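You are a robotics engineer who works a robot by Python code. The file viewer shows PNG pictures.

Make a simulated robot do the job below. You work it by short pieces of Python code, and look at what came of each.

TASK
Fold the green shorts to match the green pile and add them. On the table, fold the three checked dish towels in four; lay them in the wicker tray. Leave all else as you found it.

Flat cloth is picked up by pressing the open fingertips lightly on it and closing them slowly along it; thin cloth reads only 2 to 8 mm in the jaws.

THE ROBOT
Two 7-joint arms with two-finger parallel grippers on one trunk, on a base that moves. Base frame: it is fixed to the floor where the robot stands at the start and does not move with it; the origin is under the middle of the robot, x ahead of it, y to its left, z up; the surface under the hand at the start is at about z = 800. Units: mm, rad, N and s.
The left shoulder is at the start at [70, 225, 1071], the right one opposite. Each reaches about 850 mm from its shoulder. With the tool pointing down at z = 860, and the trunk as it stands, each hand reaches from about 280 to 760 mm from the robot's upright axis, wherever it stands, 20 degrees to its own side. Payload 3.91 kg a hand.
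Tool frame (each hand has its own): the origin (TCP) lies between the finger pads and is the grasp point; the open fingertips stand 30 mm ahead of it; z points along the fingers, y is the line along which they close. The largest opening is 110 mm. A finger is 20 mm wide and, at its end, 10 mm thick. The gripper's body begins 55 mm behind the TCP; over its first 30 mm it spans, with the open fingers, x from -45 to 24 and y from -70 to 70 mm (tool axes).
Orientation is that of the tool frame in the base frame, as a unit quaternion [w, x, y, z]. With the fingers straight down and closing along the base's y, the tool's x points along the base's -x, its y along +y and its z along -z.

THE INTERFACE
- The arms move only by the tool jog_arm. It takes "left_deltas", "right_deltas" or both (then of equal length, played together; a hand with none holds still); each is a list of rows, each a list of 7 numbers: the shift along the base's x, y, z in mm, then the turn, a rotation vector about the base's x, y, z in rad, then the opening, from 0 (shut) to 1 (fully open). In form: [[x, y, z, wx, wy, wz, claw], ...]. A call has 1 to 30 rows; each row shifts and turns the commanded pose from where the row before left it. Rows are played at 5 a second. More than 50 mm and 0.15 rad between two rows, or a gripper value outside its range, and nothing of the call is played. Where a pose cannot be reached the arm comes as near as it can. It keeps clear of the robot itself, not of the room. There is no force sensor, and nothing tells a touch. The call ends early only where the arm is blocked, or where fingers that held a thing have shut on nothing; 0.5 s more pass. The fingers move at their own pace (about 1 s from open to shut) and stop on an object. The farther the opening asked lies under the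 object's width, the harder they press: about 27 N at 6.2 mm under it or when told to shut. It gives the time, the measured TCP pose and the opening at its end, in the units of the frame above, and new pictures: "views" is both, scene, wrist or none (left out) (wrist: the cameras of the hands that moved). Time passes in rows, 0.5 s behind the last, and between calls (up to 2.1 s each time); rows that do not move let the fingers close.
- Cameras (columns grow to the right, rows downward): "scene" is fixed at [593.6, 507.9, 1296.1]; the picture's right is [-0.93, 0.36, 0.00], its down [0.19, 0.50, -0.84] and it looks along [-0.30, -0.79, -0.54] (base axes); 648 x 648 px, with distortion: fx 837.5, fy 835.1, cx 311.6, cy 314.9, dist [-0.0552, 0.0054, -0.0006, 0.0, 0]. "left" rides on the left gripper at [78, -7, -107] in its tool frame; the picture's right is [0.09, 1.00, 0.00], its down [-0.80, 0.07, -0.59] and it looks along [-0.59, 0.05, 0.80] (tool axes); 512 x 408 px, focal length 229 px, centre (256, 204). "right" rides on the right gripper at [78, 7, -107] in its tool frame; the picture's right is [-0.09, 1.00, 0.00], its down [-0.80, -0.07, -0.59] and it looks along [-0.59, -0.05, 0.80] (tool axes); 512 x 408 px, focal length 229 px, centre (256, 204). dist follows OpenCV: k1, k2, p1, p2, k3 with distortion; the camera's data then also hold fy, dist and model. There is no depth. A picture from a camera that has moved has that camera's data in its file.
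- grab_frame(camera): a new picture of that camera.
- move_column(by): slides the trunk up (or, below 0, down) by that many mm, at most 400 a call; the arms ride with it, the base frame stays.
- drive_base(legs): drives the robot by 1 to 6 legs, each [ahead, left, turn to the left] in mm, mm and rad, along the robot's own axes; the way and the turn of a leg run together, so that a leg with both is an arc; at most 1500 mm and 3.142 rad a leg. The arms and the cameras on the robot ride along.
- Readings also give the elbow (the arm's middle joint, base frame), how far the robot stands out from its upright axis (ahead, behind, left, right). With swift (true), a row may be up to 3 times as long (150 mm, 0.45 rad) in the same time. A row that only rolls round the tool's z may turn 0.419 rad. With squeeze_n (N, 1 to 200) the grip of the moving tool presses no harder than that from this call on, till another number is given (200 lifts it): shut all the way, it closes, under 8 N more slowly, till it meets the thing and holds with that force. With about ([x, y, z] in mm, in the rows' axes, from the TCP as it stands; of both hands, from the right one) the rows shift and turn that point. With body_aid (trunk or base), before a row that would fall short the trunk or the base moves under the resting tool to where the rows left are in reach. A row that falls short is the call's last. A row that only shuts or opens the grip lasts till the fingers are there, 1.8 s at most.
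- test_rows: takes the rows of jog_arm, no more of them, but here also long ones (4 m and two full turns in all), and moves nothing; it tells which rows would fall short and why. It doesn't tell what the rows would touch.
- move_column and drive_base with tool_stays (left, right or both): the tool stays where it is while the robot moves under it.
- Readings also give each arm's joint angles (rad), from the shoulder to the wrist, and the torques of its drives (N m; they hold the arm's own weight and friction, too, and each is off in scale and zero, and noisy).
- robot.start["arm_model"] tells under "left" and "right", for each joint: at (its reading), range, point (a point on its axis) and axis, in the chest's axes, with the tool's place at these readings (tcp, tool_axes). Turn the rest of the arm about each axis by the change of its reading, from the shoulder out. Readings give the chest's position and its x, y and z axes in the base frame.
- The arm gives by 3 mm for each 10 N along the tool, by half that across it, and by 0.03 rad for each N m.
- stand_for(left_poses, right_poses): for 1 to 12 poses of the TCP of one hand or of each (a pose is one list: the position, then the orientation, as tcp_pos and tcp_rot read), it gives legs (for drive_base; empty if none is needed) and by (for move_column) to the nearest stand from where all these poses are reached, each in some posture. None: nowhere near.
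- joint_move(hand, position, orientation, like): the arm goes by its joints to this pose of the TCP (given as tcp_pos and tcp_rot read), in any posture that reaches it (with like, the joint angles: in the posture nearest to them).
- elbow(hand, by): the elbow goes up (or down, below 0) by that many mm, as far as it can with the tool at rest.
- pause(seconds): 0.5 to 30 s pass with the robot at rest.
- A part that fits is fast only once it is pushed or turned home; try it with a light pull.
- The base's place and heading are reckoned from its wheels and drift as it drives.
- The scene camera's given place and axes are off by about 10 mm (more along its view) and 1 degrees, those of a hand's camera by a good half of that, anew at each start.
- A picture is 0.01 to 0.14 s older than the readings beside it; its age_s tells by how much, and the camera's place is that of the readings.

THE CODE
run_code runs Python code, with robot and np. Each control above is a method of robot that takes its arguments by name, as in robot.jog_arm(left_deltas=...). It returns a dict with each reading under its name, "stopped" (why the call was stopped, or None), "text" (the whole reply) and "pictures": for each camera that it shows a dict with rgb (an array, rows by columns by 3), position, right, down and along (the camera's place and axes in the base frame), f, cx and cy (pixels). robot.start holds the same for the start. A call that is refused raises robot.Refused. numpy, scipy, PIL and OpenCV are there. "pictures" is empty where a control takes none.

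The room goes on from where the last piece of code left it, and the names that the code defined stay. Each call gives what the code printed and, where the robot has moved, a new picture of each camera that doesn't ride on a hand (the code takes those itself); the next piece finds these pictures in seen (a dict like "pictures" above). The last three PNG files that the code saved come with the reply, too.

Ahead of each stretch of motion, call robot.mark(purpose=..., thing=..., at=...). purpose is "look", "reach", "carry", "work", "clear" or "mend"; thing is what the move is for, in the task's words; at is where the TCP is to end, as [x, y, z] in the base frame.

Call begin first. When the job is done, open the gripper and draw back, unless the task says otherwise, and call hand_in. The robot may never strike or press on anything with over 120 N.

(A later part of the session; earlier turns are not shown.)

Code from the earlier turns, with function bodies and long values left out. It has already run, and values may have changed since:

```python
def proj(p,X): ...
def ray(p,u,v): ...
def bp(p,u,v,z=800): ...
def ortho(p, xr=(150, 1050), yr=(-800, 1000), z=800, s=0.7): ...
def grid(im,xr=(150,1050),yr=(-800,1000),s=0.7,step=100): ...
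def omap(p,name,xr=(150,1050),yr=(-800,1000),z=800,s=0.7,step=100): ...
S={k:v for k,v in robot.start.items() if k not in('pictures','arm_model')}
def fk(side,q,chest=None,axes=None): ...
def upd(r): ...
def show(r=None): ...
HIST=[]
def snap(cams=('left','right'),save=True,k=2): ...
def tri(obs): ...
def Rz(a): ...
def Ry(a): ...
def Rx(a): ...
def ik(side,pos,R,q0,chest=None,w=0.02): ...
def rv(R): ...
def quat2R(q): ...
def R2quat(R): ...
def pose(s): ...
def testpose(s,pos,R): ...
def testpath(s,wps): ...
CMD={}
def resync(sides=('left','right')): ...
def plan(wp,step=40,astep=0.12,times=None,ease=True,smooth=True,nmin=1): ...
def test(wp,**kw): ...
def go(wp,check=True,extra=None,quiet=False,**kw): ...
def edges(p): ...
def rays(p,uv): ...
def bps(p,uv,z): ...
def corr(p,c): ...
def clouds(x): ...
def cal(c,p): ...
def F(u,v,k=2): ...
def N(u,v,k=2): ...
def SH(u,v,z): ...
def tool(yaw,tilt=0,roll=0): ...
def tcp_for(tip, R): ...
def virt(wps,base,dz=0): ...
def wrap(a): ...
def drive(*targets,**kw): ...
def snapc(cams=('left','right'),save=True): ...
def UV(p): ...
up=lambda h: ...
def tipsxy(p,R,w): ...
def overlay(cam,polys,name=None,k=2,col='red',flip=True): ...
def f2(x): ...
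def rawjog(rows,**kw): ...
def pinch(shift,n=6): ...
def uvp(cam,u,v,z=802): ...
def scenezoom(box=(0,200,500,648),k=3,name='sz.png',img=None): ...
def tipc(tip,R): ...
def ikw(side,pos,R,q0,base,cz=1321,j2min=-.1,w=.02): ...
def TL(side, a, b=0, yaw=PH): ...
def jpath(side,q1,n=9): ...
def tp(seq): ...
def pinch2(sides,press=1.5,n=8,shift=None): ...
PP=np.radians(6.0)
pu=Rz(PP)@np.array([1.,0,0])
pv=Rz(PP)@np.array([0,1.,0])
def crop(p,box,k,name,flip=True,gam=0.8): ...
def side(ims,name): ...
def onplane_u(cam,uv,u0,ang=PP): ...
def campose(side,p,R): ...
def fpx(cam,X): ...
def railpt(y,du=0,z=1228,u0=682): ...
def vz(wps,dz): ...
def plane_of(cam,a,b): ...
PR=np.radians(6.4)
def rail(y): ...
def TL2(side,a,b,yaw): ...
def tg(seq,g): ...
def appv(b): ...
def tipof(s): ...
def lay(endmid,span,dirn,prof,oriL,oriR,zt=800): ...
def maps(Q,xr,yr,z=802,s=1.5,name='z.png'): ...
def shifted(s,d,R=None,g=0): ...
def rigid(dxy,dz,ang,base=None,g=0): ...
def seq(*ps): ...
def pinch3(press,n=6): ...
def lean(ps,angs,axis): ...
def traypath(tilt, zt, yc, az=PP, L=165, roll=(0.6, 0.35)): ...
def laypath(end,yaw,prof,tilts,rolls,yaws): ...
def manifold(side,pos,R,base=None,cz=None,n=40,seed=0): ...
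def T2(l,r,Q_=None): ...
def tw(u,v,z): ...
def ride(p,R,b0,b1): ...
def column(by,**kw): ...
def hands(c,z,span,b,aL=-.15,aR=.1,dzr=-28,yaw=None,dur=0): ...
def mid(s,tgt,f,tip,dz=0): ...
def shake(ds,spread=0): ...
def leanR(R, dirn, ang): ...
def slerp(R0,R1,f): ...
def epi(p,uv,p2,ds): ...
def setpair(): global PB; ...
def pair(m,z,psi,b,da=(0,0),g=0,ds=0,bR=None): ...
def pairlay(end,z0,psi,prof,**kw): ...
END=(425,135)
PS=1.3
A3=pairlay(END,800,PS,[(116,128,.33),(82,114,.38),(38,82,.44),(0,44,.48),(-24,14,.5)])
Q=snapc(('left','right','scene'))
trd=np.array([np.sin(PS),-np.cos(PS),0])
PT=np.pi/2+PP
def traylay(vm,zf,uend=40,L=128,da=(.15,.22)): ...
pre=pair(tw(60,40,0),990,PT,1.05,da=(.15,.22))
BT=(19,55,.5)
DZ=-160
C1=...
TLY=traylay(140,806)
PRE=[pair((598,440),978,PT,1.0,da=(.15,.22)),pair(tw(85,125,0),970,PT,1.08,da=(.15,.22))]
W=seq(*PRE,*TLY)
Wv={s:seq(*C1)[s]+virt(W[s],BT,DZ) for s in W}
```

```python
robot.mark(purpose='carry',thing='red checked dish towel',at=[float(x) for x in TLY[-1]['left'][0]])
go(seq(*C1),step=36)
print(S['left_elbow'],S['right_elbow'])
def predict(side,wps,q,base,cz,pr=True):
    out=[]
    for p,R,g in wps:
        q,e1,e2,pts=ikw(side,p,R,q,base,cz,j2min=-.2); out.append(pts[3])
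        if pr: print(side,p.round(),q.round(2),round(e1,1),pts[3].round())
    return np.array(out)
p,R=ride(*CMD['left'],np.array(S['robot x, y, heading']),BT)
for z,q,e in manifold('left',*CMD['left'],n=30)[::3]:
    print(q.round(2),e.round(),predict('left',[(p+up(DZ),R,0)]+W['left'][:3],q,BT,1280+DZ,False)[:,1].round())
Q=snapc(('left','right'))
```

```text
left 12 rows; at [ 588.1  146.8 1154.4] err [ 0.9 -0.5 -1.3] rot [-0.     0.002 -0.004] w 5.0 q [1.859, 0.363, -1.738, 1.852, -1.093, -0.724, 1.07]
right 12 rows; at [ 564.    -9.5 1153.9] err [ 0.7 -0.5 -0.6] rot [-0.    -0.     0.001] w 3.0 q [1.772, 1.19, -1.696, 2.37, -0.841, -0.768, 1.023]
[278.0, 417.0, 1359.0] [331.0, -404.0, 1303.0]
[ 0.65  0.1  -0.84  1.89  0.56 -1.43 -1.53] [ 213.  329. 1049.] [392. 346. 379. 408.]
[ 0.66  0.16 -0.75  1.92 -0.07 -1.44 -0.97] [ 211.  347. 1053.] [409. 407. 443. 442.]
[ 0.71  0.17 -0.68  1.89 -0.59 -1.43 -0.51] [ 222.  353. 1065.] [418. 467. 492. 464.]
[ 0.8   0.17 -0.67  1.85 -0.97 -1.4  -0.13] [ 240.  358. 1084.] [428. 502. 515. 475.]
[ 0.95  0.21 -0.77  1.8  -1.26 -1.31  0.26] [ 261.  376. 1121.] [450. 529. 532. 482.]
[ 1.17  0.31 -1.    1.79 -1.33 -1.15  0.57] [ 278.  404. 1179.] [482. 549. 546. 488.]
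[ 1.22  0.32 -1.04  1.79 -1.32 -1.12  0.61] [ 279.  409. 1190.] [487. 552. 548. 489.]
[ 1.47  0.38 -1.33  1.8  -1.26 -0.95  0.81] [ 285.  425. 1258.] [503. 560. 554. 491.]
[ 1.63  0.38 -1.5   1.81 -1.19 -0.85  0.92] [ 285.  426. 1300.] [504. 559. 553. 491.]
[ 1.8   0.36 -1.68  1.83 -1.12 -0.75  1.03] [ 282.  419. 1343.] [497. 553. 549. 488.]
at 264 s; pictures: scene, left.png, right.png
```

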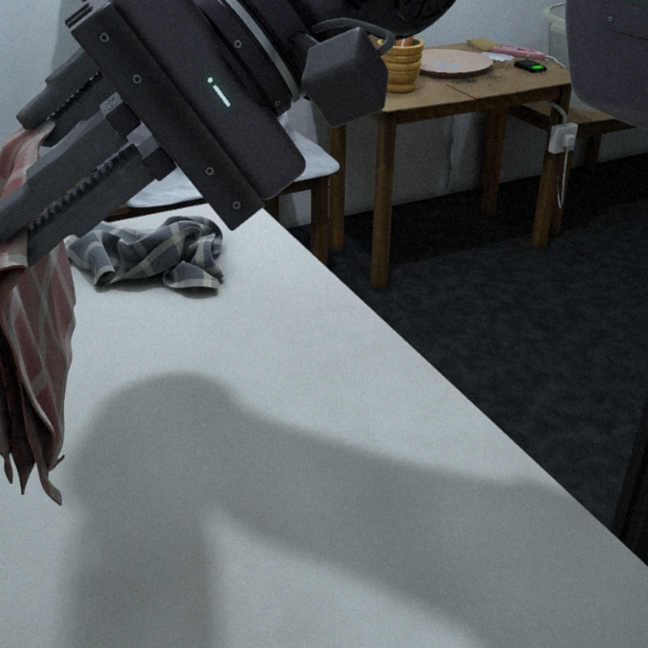

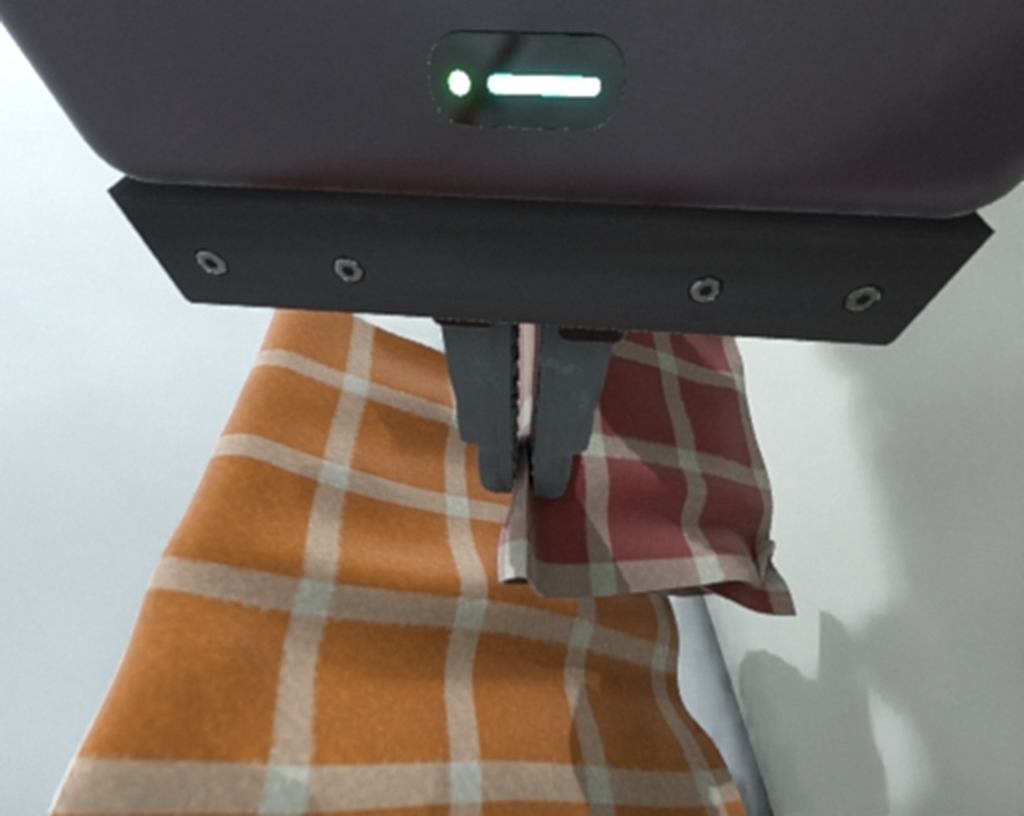

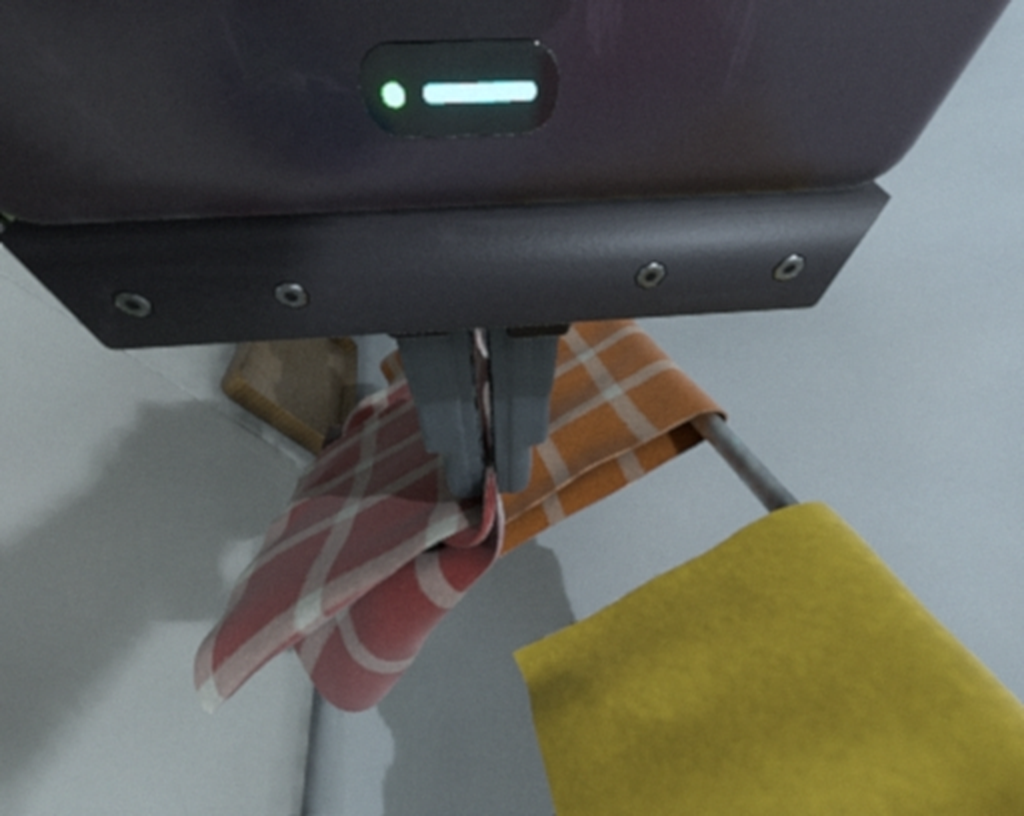

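```python
upd(robot.elbow(hand='left',by=120.0)); print(S['left_elbow'],S['left_joint angles'],S['stopped'])
ys=predict('left',[(p+up(DZ),R,0)]+W['left'],np.array(S['left_joint angles']),BT,1280+DZ)[:,1]
if ys.max()<520:
    drive(BT); column(DZ); print(S['left_elbow'],S['stands out']); Q=snapc(('left','right'))
```

```text
[247.0, 339.0, 1476.0] [2.323, 0.119, -2.236, 1.894, -0.77, -0.468, 1.414] None
left [540. 311. 996.] [ 2.31  0.11 -2.24  1.87 -0.77 -0.46  1.41] 0.0 [ 165.  410. 1315.]
left [566. 505. 993.] [ 2.28  0.37 -2.54  1.66 -0.39 -0.33  0.99] 0.0 [ 124.  479. 1294.]
left [617. 624. 983.] [ 2.04  0.42 -2.57  1.23 -0.15 -0.16  0.77] 0.0 [ 143.  506. 1233.]
left [689. 646. 969.] [ 1.76  0.2  -2.53  0.66 -0.12  0.06  0.8 ] 0.0 [ 207.  468. 1161.]
left [685. 646. 943.] [ 1.72  0.16 -2.55  0.58 -0.18  0.15  0.79] 0.0 [ 215.  459. 1150.]
left [657. 643. 925.] [ 1.79  0.18 -2.57  0.7  -0.29  0.21  0.76] 0.0 [ 208.  465. 1169.]
left [624. 640. 900.] [ 1.79  0.16 -2.57  0.67 -0.48  0.38  0.67] 0.0 [ 213.  458. 1169.]
left [597. 637. 872.] [ 1.75  0.13 -2.57  0.61 -0.62  0.48  0.58] 0.0 [ 220.  452. 1158.]
left [586. 636. 849.] [ 1.64  0.05 -2.57  0.42 -0.73  0.58  0.47] 0.0 [ 233.  434. 1127.]
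base [17.6   51.4    0.504] stopped None t 267.3 L [539.2, 312.5, 1154.0] R [556.2, 155.5, 1153.6] 5.0 3.0
chest [22.9, 52.9, 1119.4] stopped None [('left', array([-0.6, -0.8,  1. ])), ('right', array([-0.7,  0. ,  0.4]))]
[160.0, 411.0, 1316.0] [610.0, 260.0, 320.0, 560.0]
at 271 s; pictures: scene, left.png, right.png
```

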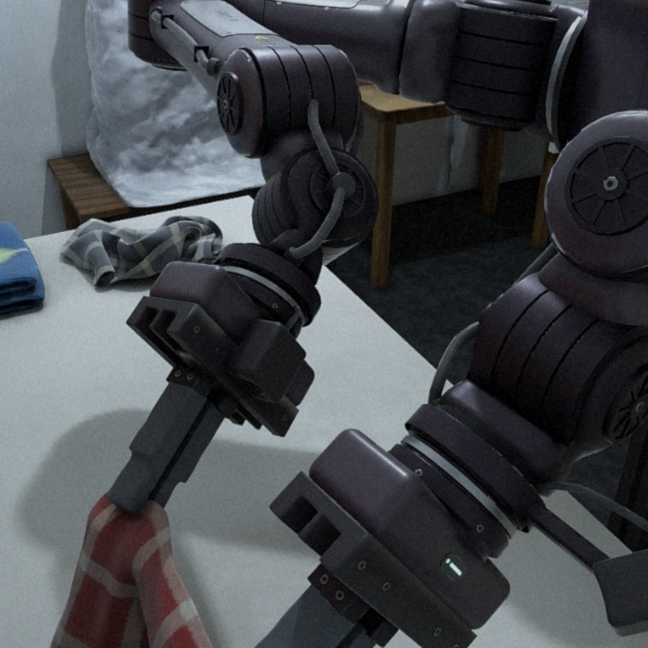

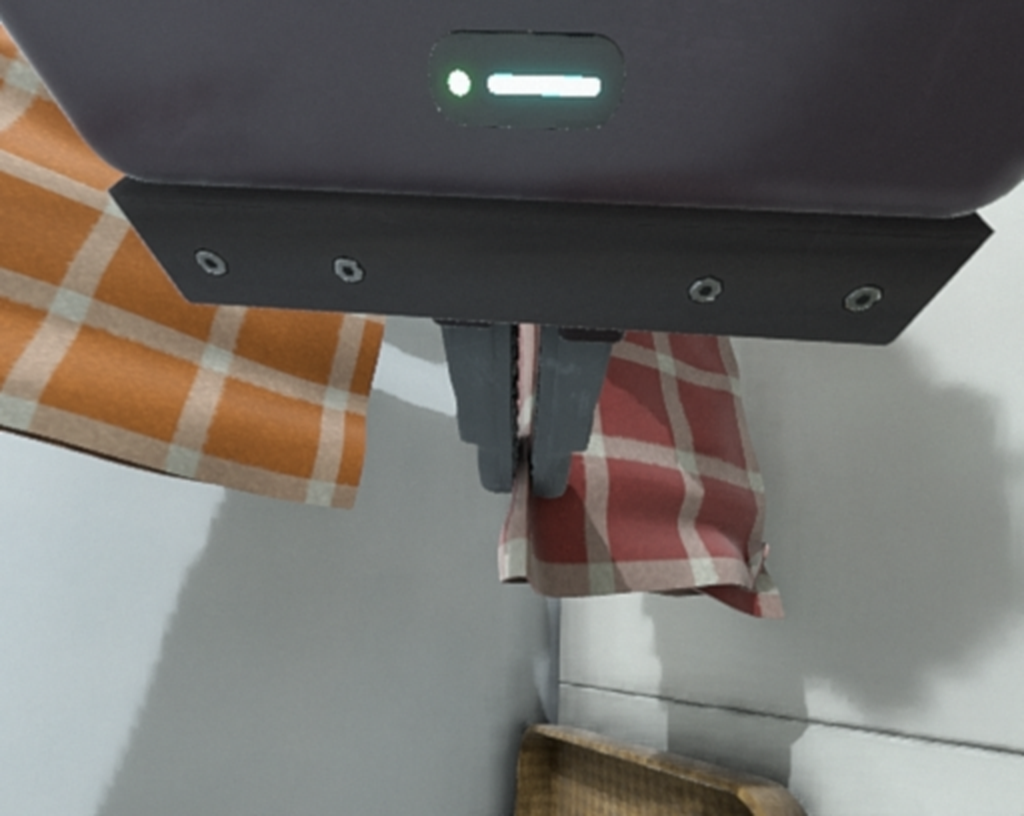

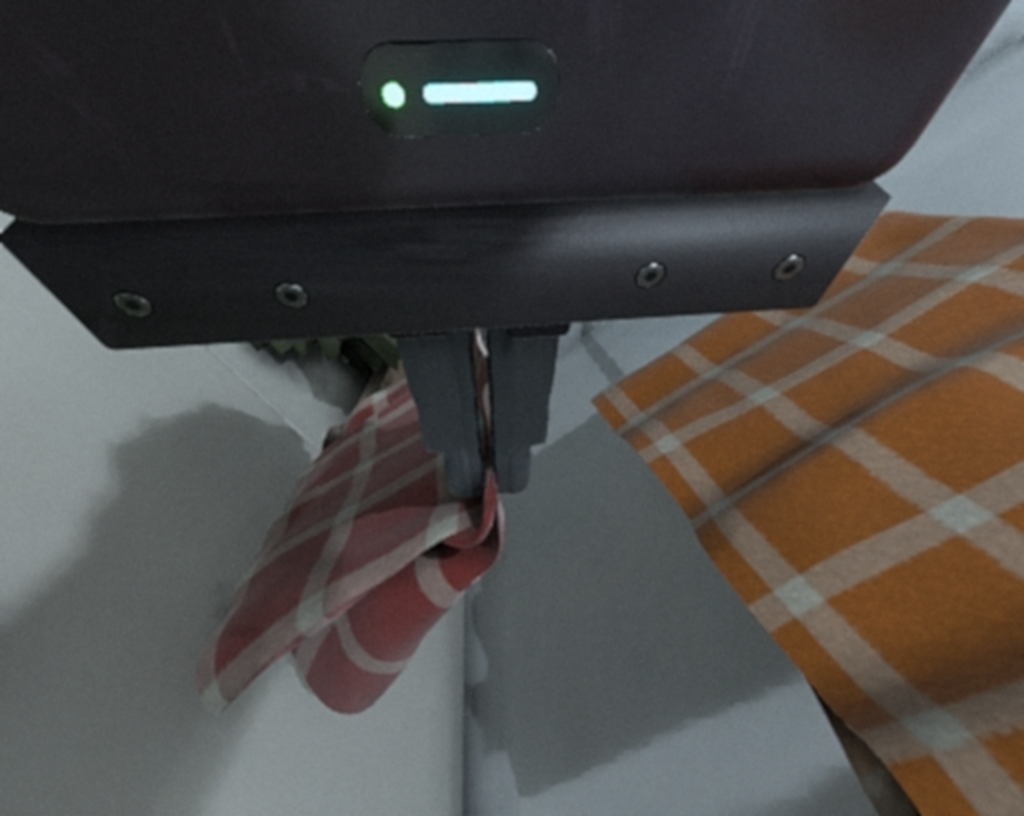

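```python
go(seq(PRE[0]),step=40); print(S['left_elbow'])
if S['left_elbow'][1]<510:
    go(seq(PRE[1]),step=40); print(S['left_elbow'])
Q=snapc(('left','right'))
maps(Q,(480,820),(380,800),z=830,s=2)
```

```text
left 6 rows; at [565.6 503.9 993.8] err [-0.8 -0.8  0.3] rot [ 0.001  0.001 -0.002] w 5.0 q [2.066, 0.595, -2.166, 1.669, -0.588, -0.44, 0.716]
right 6 rows; at [586.4 346.8 992.4] err [-0.2 -0.7  0.5] rot [-0.003 -0.002 -0.006] w 3.0 q [1.702, 0.559, -1.682, 1.791, -0.742, -0.759, 1.011]
[100.0, 530.0, 1233.0]
at 275 s; pictures: scene, left.png, right.png, z.png
```

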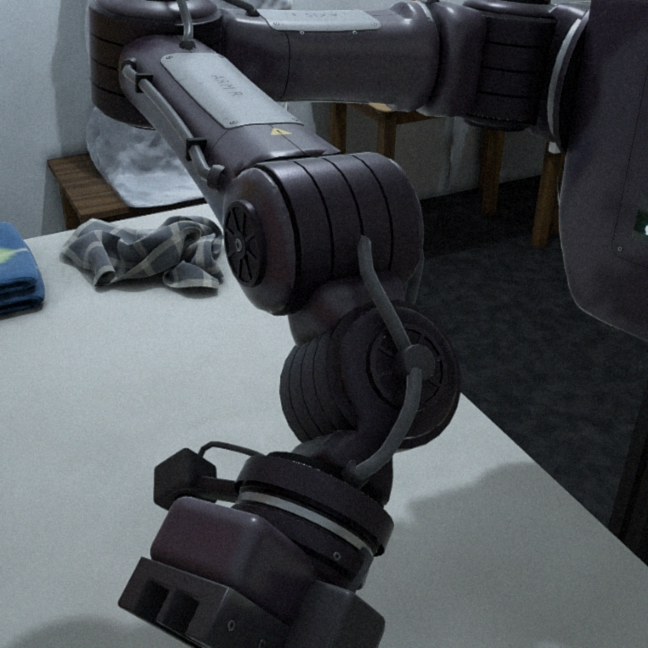

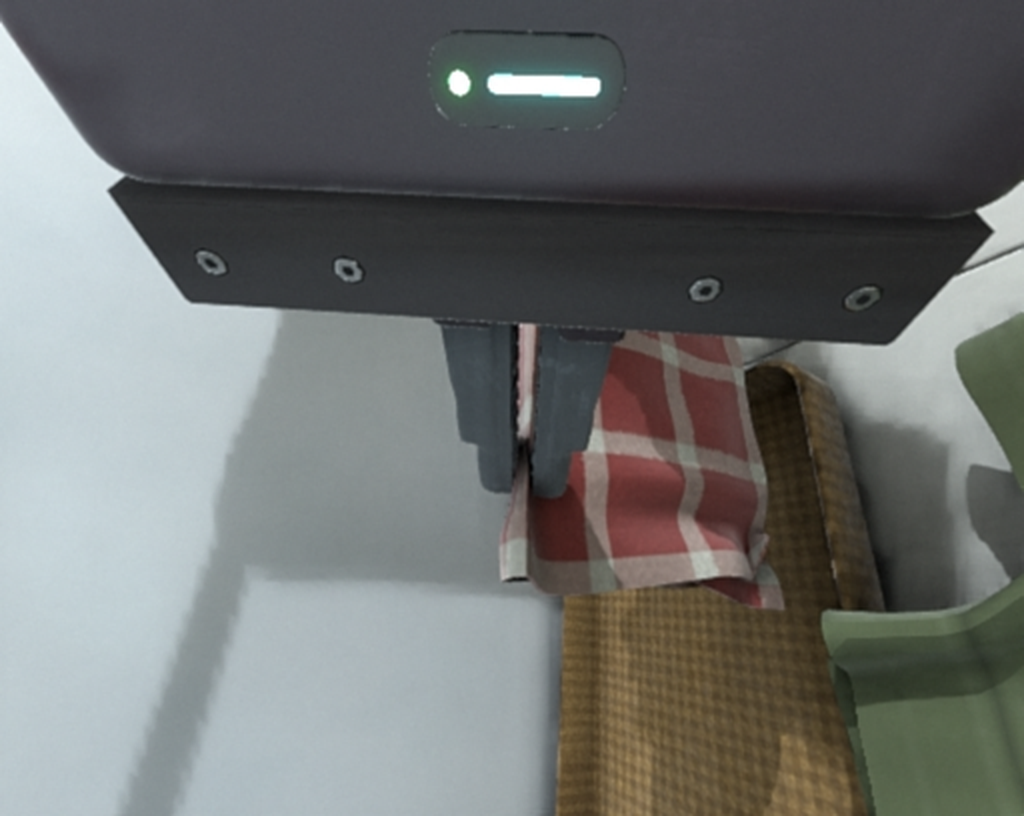

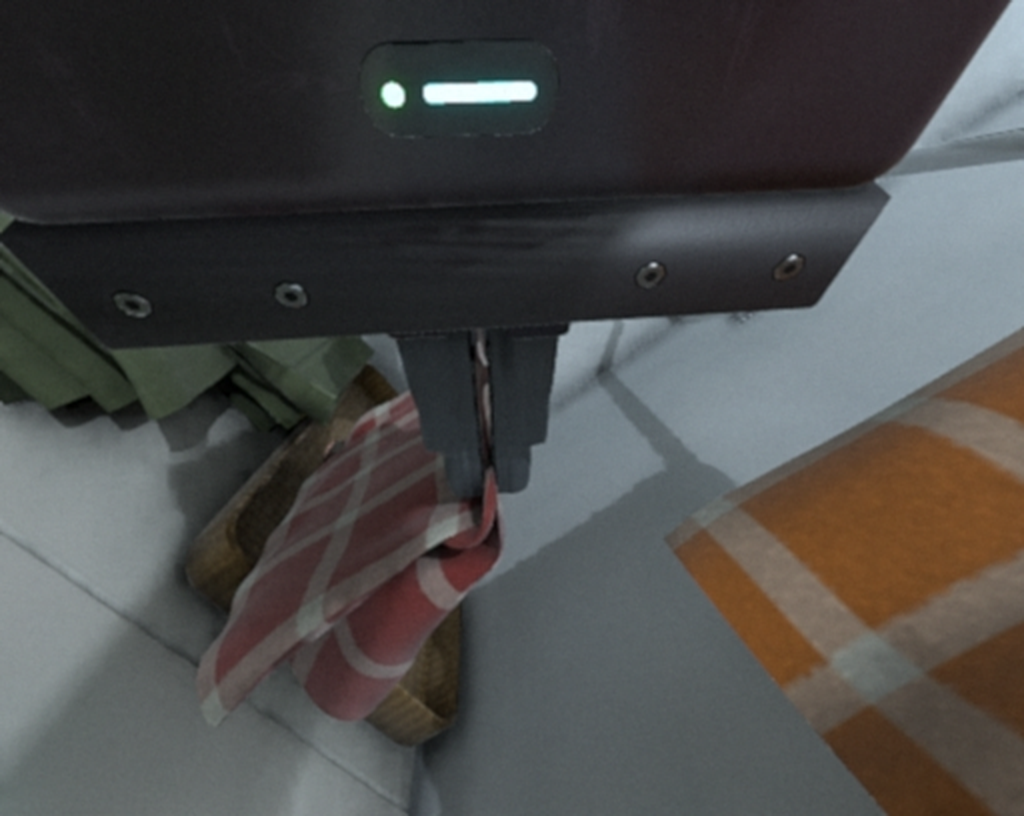

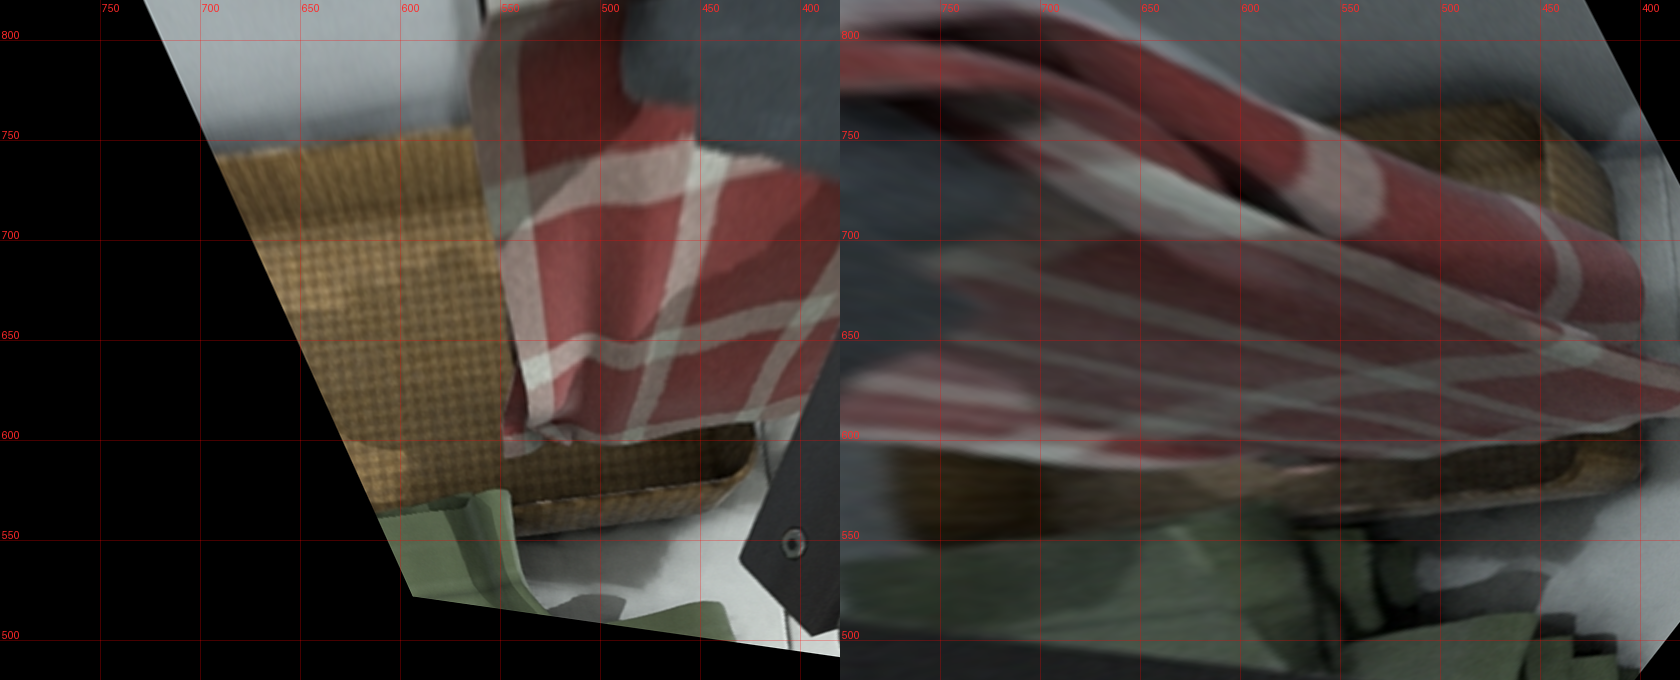

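```python
hr=[cal(c,p) for t,c,p in HIST[-6:] if c=='right']; hl=[cal(c,p) for t,c,p in HIST[-6:] if c=='left']
print(tri([(hr[-1],*F(665,540)),(hr[-2],*F(592,401)),(hl[-2],*F(352,508))]))
TLY=traylay(142,806,uend=38)
M1=pair(tw(100,95,0),968,PT,1.08,da=(.15,.22))
W=seq(M1,*TLY)
rows,poses=plan({s:W[s][:2] for s in W})
predict('left',poses['left'],np.array(S['left_joint angles']),S['robot x, y, heading'],1120)
for p,R,g in poses['right']: print((p+R@[78,7,-107]).round())
print(test(W))
```

```text
(array([ 644.478,  334.904, 1015.106]), [array([-0.5, -0.7]), array([0.7, 0. ]), array([0.9, 0.1])])
left [579. 524. 992.] [ 2.02  0.57 -2.18  1.56 -0.52 -0.39  0.66] 0.0 [ 107.  528. 1225.]
left [601. 554. 988.] [ 1.97  0.54 -2.2   1.42 -0.43 -0.33  0.6 ] 0.0 [ 118.  526. 1214.]
left [624. 583. 984.] [ 1.91  0.5  -2.21  1.26 -0.35 -0.26  0.56] 0.0 [ 134.  520. 1201.]
left [649. 611. 978.] [ 1.84  0.43 -2.22  1.06 -0.29 -0.17  0.53] 0.0 [ 155.  510. 1183.]
left [675. 637. 972.] [ 1.74  0.32 -2.22  0.78 -0.25 -0.04  0.51] 0.0 [ 183.  490. 1158.]
left [687. 648. 969.] [ 1.68  0.25 -2.22  0.61 -0.23  0.04  0.51] 0.0 [ 199.  475. 1142.]
[ 570.  239. 1010.]
[ 591.  269. 1006.]
[ 614.  298. 1000.]
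[638. 326. 994.]
[665. 352. 988.]
[677. 363. 984.]
12 rows: every row is in reach
at 275 s; pictures: scene
```

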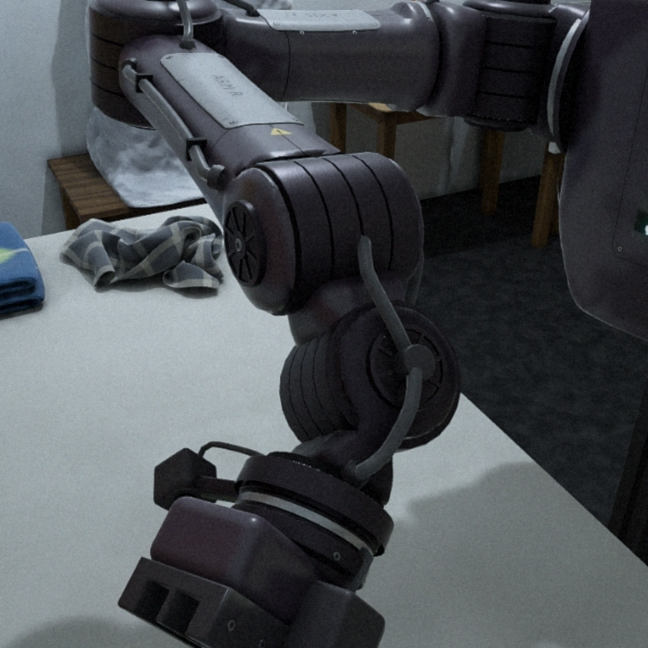

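```python
M1=pair(tw(94,110,0),965,PT,1.08,da=(.15,.22))
go(seq(M1,TLY[0]),step=32); print(S['left_elbow'])
Q=snapc(('left','right'))
```

```text
left 8 rows; at [687.2 648.6 968.9] err [-0.1  0.4 -0.1] rot [-0.003  0.004 -0.002] w 5.0 q [1.691, 0.311, -2.119, 0.7, -0.265, -0.017, 0.419]
right 8 rows; at [707.  491.7 967.6] err [-0.6  0.6 -0.2] rot [-0.003 -0.    -0.001] w 3.0 q [1.59, 0.019, -1.803, 0.798, -0.377, -0.424, 0.663]
[188.0, 489.0, 1146.0]
at 278 s; pictures: scene, left.png, right.png
```

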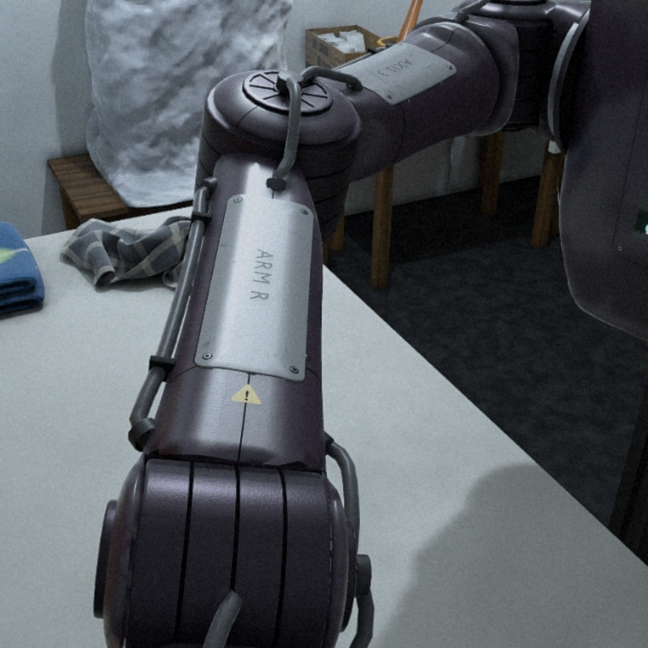

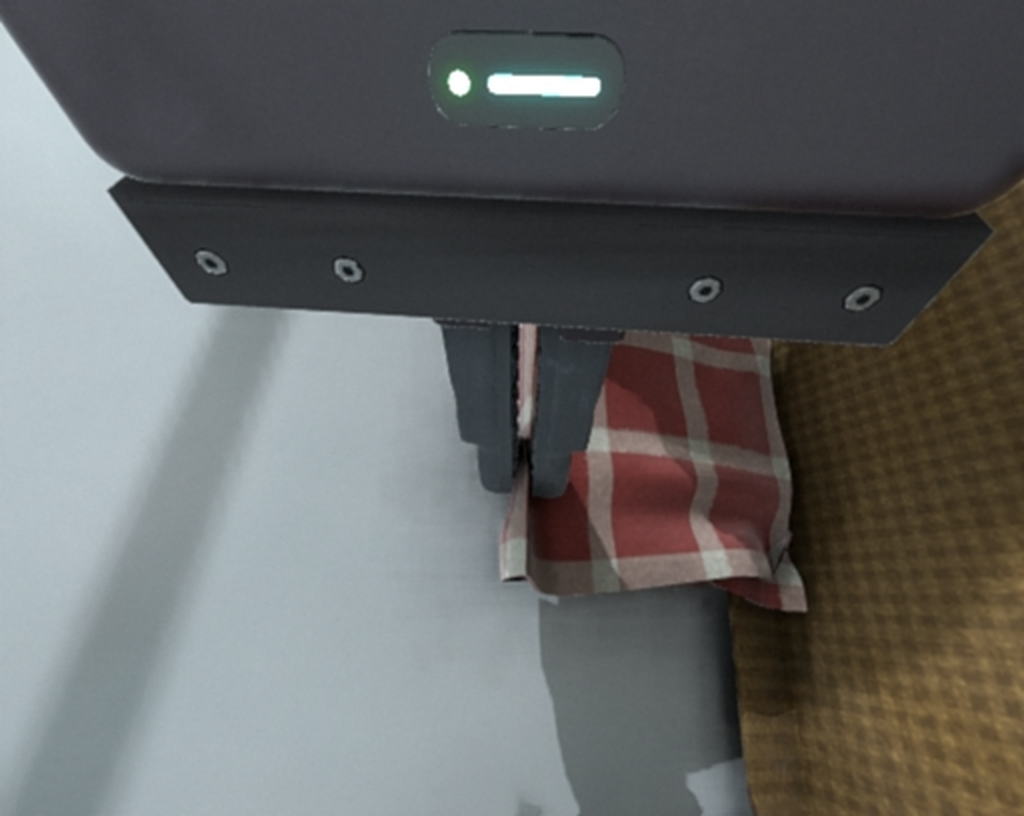

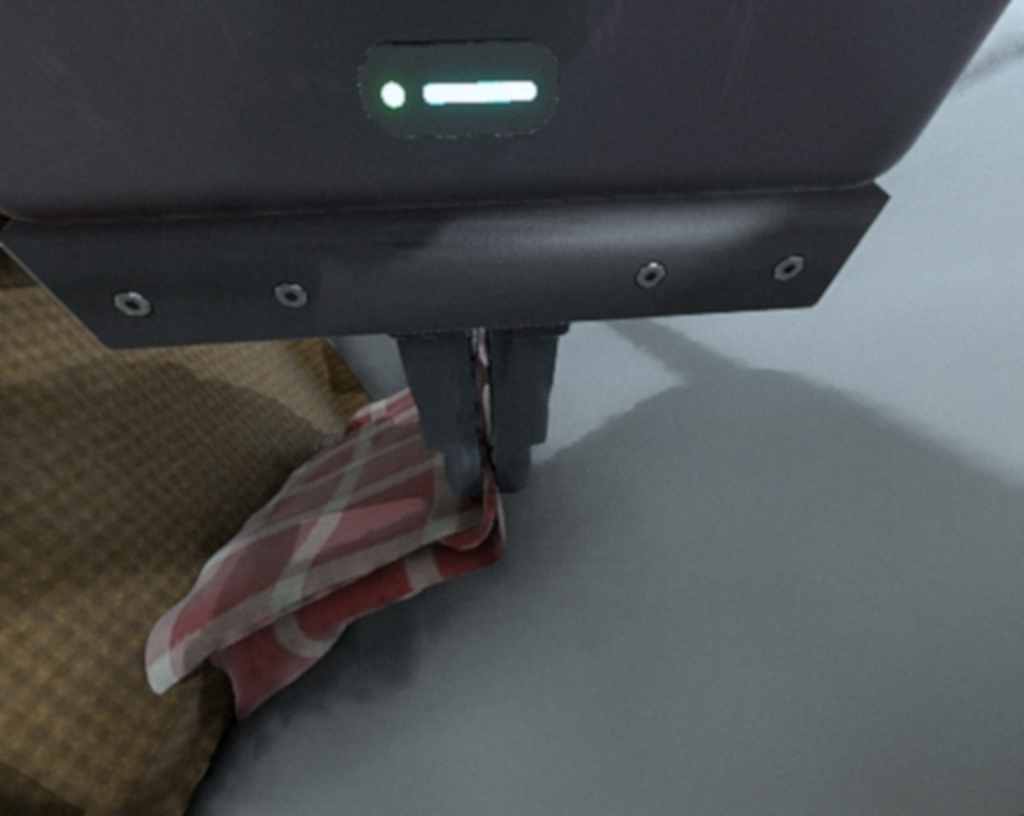

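```python
TLY[-1]=pair(tw(38,142,0),824,PT,.33,da=(.15,.22))
go(seq(*TLY[1:]),step=26,astep=.1)
Q=snapc(('left','right'))
```

```text
left 9 rows; at [585.9 637.5 852.2] err [1.5 0.1 0.8] rot [-0.005 -0.005 -0.   ] w 5.0 q [1.593, 0.005, -2.529, 0.267, -0.831, 0.635, 0.351]
right 9 rows; at [602.1 479.3 849.3] err [-0.4 -0.8  1.3] rot [ 0.001 -0.002 -0.001] w 3.0 q [1.443, -0.044, -1.531, 0.674, -0.834, -0.087, 0.925]
at 280 s; pictures: scene, left.png, right.png
```

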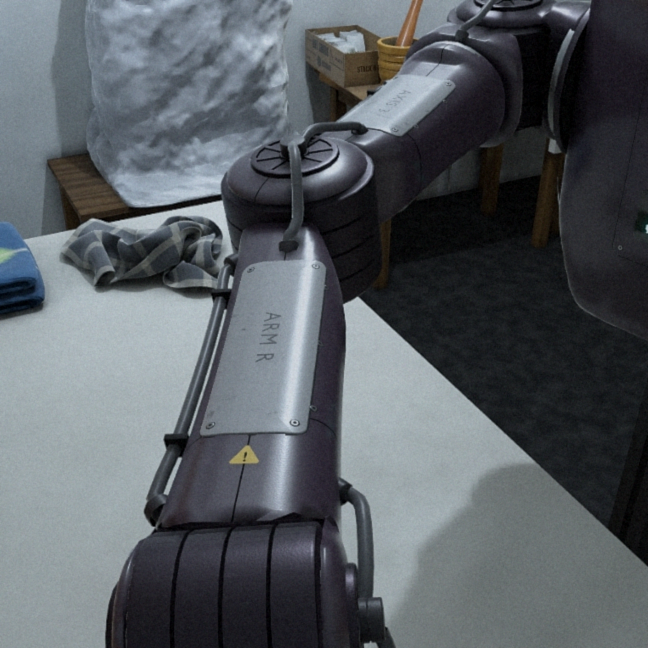

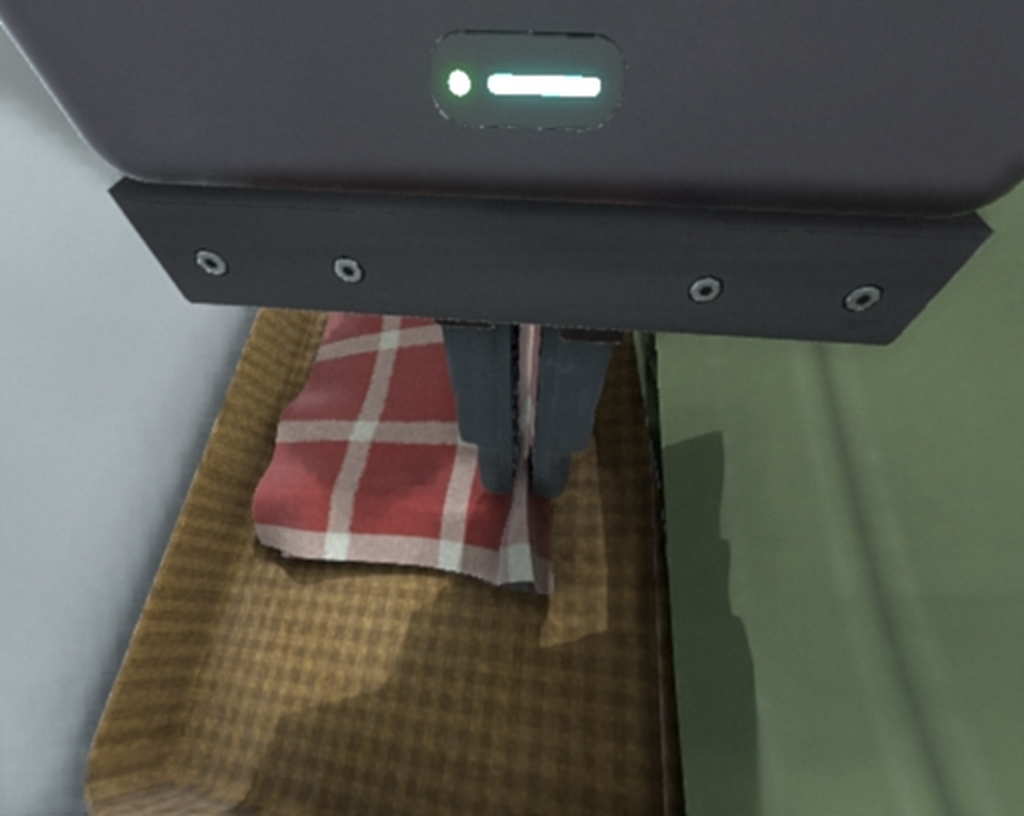

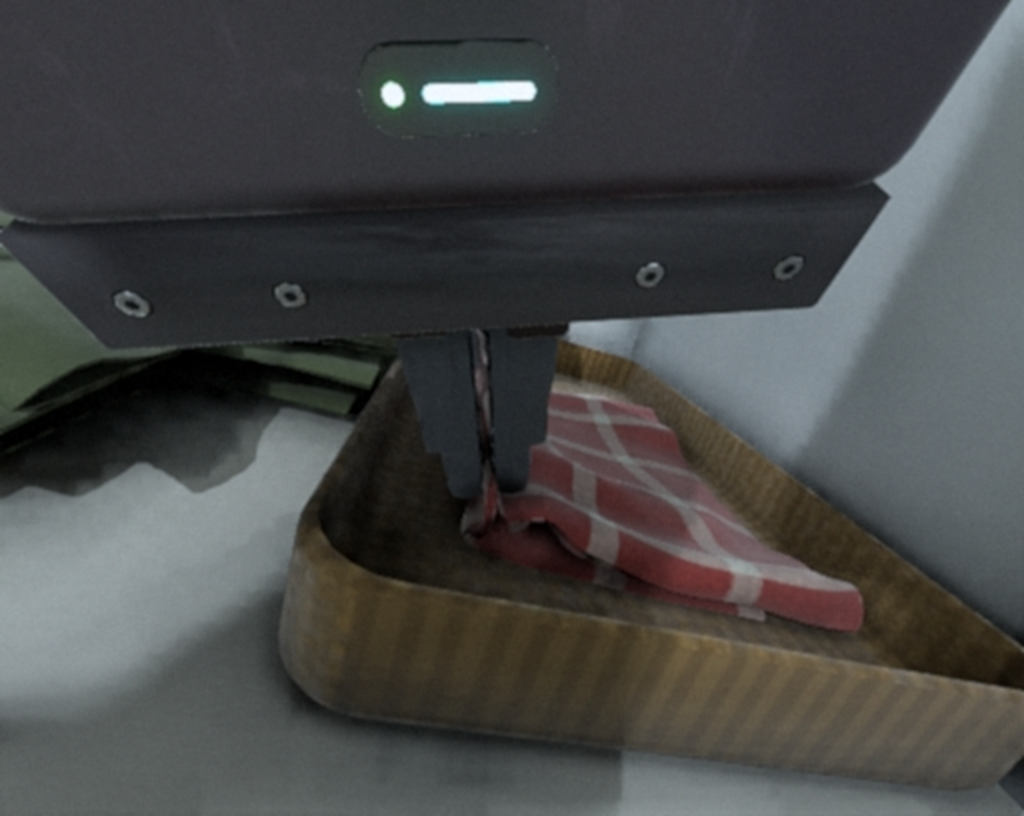

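```python
pl,Rl=CMD['left']; pr,Rr=CMD['right']
RLr=TL2('left',.1,.5,PP); RRr=TL2('right',.4,.55,PP)
Lw=[(pl,Rl,.24),(pl+up(55)-8*pu,Rl,.3),(tipc((565,575,945),RLr),RLr,.31)]
Rw=[(pr,Rr,.24),(pr+up(55)-8*pu-10*pv,Rr,.3),(tipc((545,345,945),RRr),RRr,.31)]
rows,poses=plan({'left':Lw,'right':Rw},times=[2.5,2.5,4])
predict('left',poses['left'],np.array(S['left_joint angles']),S['robot x, y, heading'],1120)
BO=(20,20,.3)
print([ride(*w[-1][:2],np.array(S['robot x, y, heading']),BO)[0].round() for w in (Lw,Rw)])
print(test({'left':Lw,'right':Rw}))
for s,y,a in (('left',310,0),('right',82,.1)):
    for cz in (1320,1400):
        R=TL2(s,a,.9,PR); tip=rail(y)+14*appv(.9)
        q,e1,e2,pts=ikw(s,tipc(tip,R),R,np.array([1.8,.6,-1.8,1.8,-1,-.5,1.]),BO,cz,j2min=-.2); print(s,cz,tip.round(),q.round(2),round(e1,1),pts[3].round())
```

```text
left [584. 637. 851.] [ 1.56 -0.01 -2.57  0.22 -0.81  0.67  0.36] 2.5 [ 239.  414. 1102.]
left [584. 637. 851.] [ 1.56 -0.01 -2.57  0.22 -0.81  0.67  0.36] 2.5 [ 239.  414. 1101.]
left [584. 637. 851.] [ 1.56 -0.01 -2.57  0.22 -0.81  0.67  0.36] 2.5 [ 239.  414. 1101.]
left [583. 637. 860.] [ 1.58 -0.01 -2.57  0.22 -0.82  0.67  0.35] 1.9 [ 239.  415. 1106.]
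left [580. 637. 884.] [ 1.62 -0.01 -2.57  0.23 -0.87  0.7   0.33] 0.3 [ 239.  415. 1120.]
left [576. 637. 907.] [ 1.68  0.01 -2.5   0.28 -0.94  0.66  0.26] 0.0 [ 236.  420. 1139.]
left [572. 632. 923.] [ 1.79  0.14 -2.35  0.53 -0.94  0.51  0.27] 0.0 [ 214.  449. 1174.]
left [567. 620. 939.] [ 1.87  0.24 -2.28  0.73 -0.94  0.42  0.31] 0.0 [ 191.  470. 1197.]
left [561. 602. 953.] [ 1.93  0.33 -2.22  0.9  -0.93  0.35  0.35] 0.0 [ 170.  486. 1213.]
left [554. 581. 966.] [ 1.98  0.41 -2.17  1.06 -0.92  0.29  0.41] 0.0 [ 150.  499. 1224.]
left [551. 571. 971.] [ 2.    0.44 -2.15  1.12 -0.92  0.26  0.43] 0.0 [ 141.  504. 1228.]
[array([648., 420., 971.]), array([580., 190., 969.])]
7 rows: every row is in reach
left 1320 [ 665.  311. 1209.] [ 1.9   0.58 -1.77  1.58 -0.92 -0.37  0.76] 0.0 [ 214.  469. 1403.]
left 1400 [ 665.  311. 1209.] [ 1.79  0.58 -1.87  1.6  -0.74 -0.47  0.72] 0.0 [ 221.  473. 1452.]
right 1320 [ 691.   83. 1209.] [ 1.93  0.63 -1.74  1.75 -1.19 -0.53  1.18] 0.0 [ 428. -258. 1408.]
right 1400 [ 691.   83. 1209.] [ 1.79  0.64 -1.82  1.77 -1.02 -0.67  1.14] 0.0 [ 437. -259. 1452.]
at 280 s; pictures: scene
```

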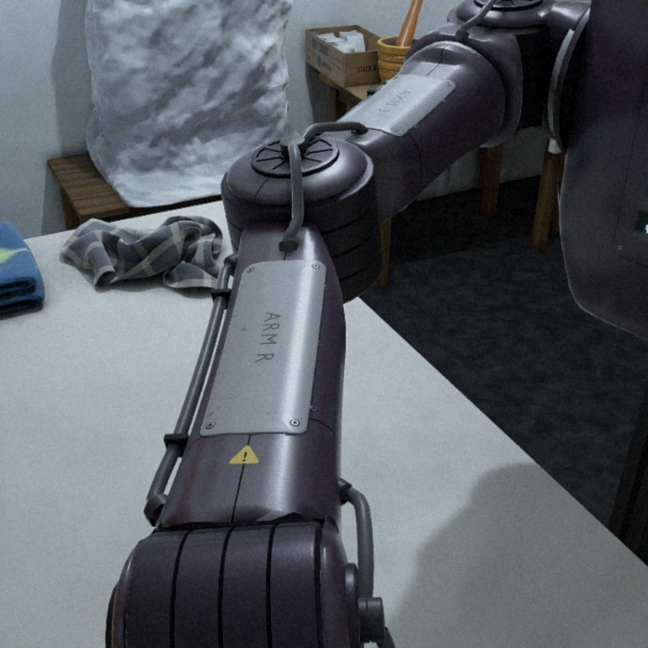

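```python
RLr=TL2('left',.05,.4,PP+.15); RRr=TL2('right',.25,.55,PP+.15)
Lw=[(pl,Rl,.24),(pl+up(55)-8*pu,Rl,.3),(tipc((560,560,945),RLr),RLr,.31),(tipc((510,470,960),RLr),RLr,.31)]
Rw=[(pr,Rr,.24),(pr+up(55)-8*pu-10*pv,Rr,.3),(tipc((570,380,935),RRr),RRr,.31),(tipc((540,270,960),RRr),RRr,.31)]
WP={'left':Lw,'right':Rw}; TM=[2.5,2.5,3,3]
rows,poses=plan(WP,times=TM)
ys=predict('left',poses['left'],np.array(S['left_joint angles']),S['robot x, y, heading'],1120,False)[:,1]; print(ys.round())
print([ride(*w[-1][:2],np.array(S['robot x, y, heading']),BO)[0].round() for w in (Lw,Rw)])
robot.mark(purpose='clear',thing='red checked dish towel',at=[float(x) for x in Lw[-1][0]])
go({s:w[:3] for s,w in WP.items()},times=TM[:3]); print(S['left_elbow'])
Q=snapc(('left','right'))
maps(Q,(480,820),(380,800),z=815,s=2)
```

```text
[414. 414. 414. 415. 417. 434. 459. 477. 487. 494. 499. 501.]
[array([575., 328., 988.]), array([561., 120., 985.])]
left 9 rows; at [549.3 553.6 973.8] err [ 0.2 -2.   1.2] rot [-0.001 -0.001 -0.   ] w 35.0 q [1.967, 0.379, -2.023, 1.045, -1.133, 0.25, 0.49]
right 9 rows; at [555.8 367.9 960.4] err [-1.4 -1.1  0.6] rot [ 0.003  0.002 -0.004] w 35.0 q [1.709, 0.246, -1.532, 1.401, -1.3, -0.37, 1.288]
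[159.0, 494.0, 1222.0]
at 283 s; pictures: scene, left.png, right.png, z.png
```

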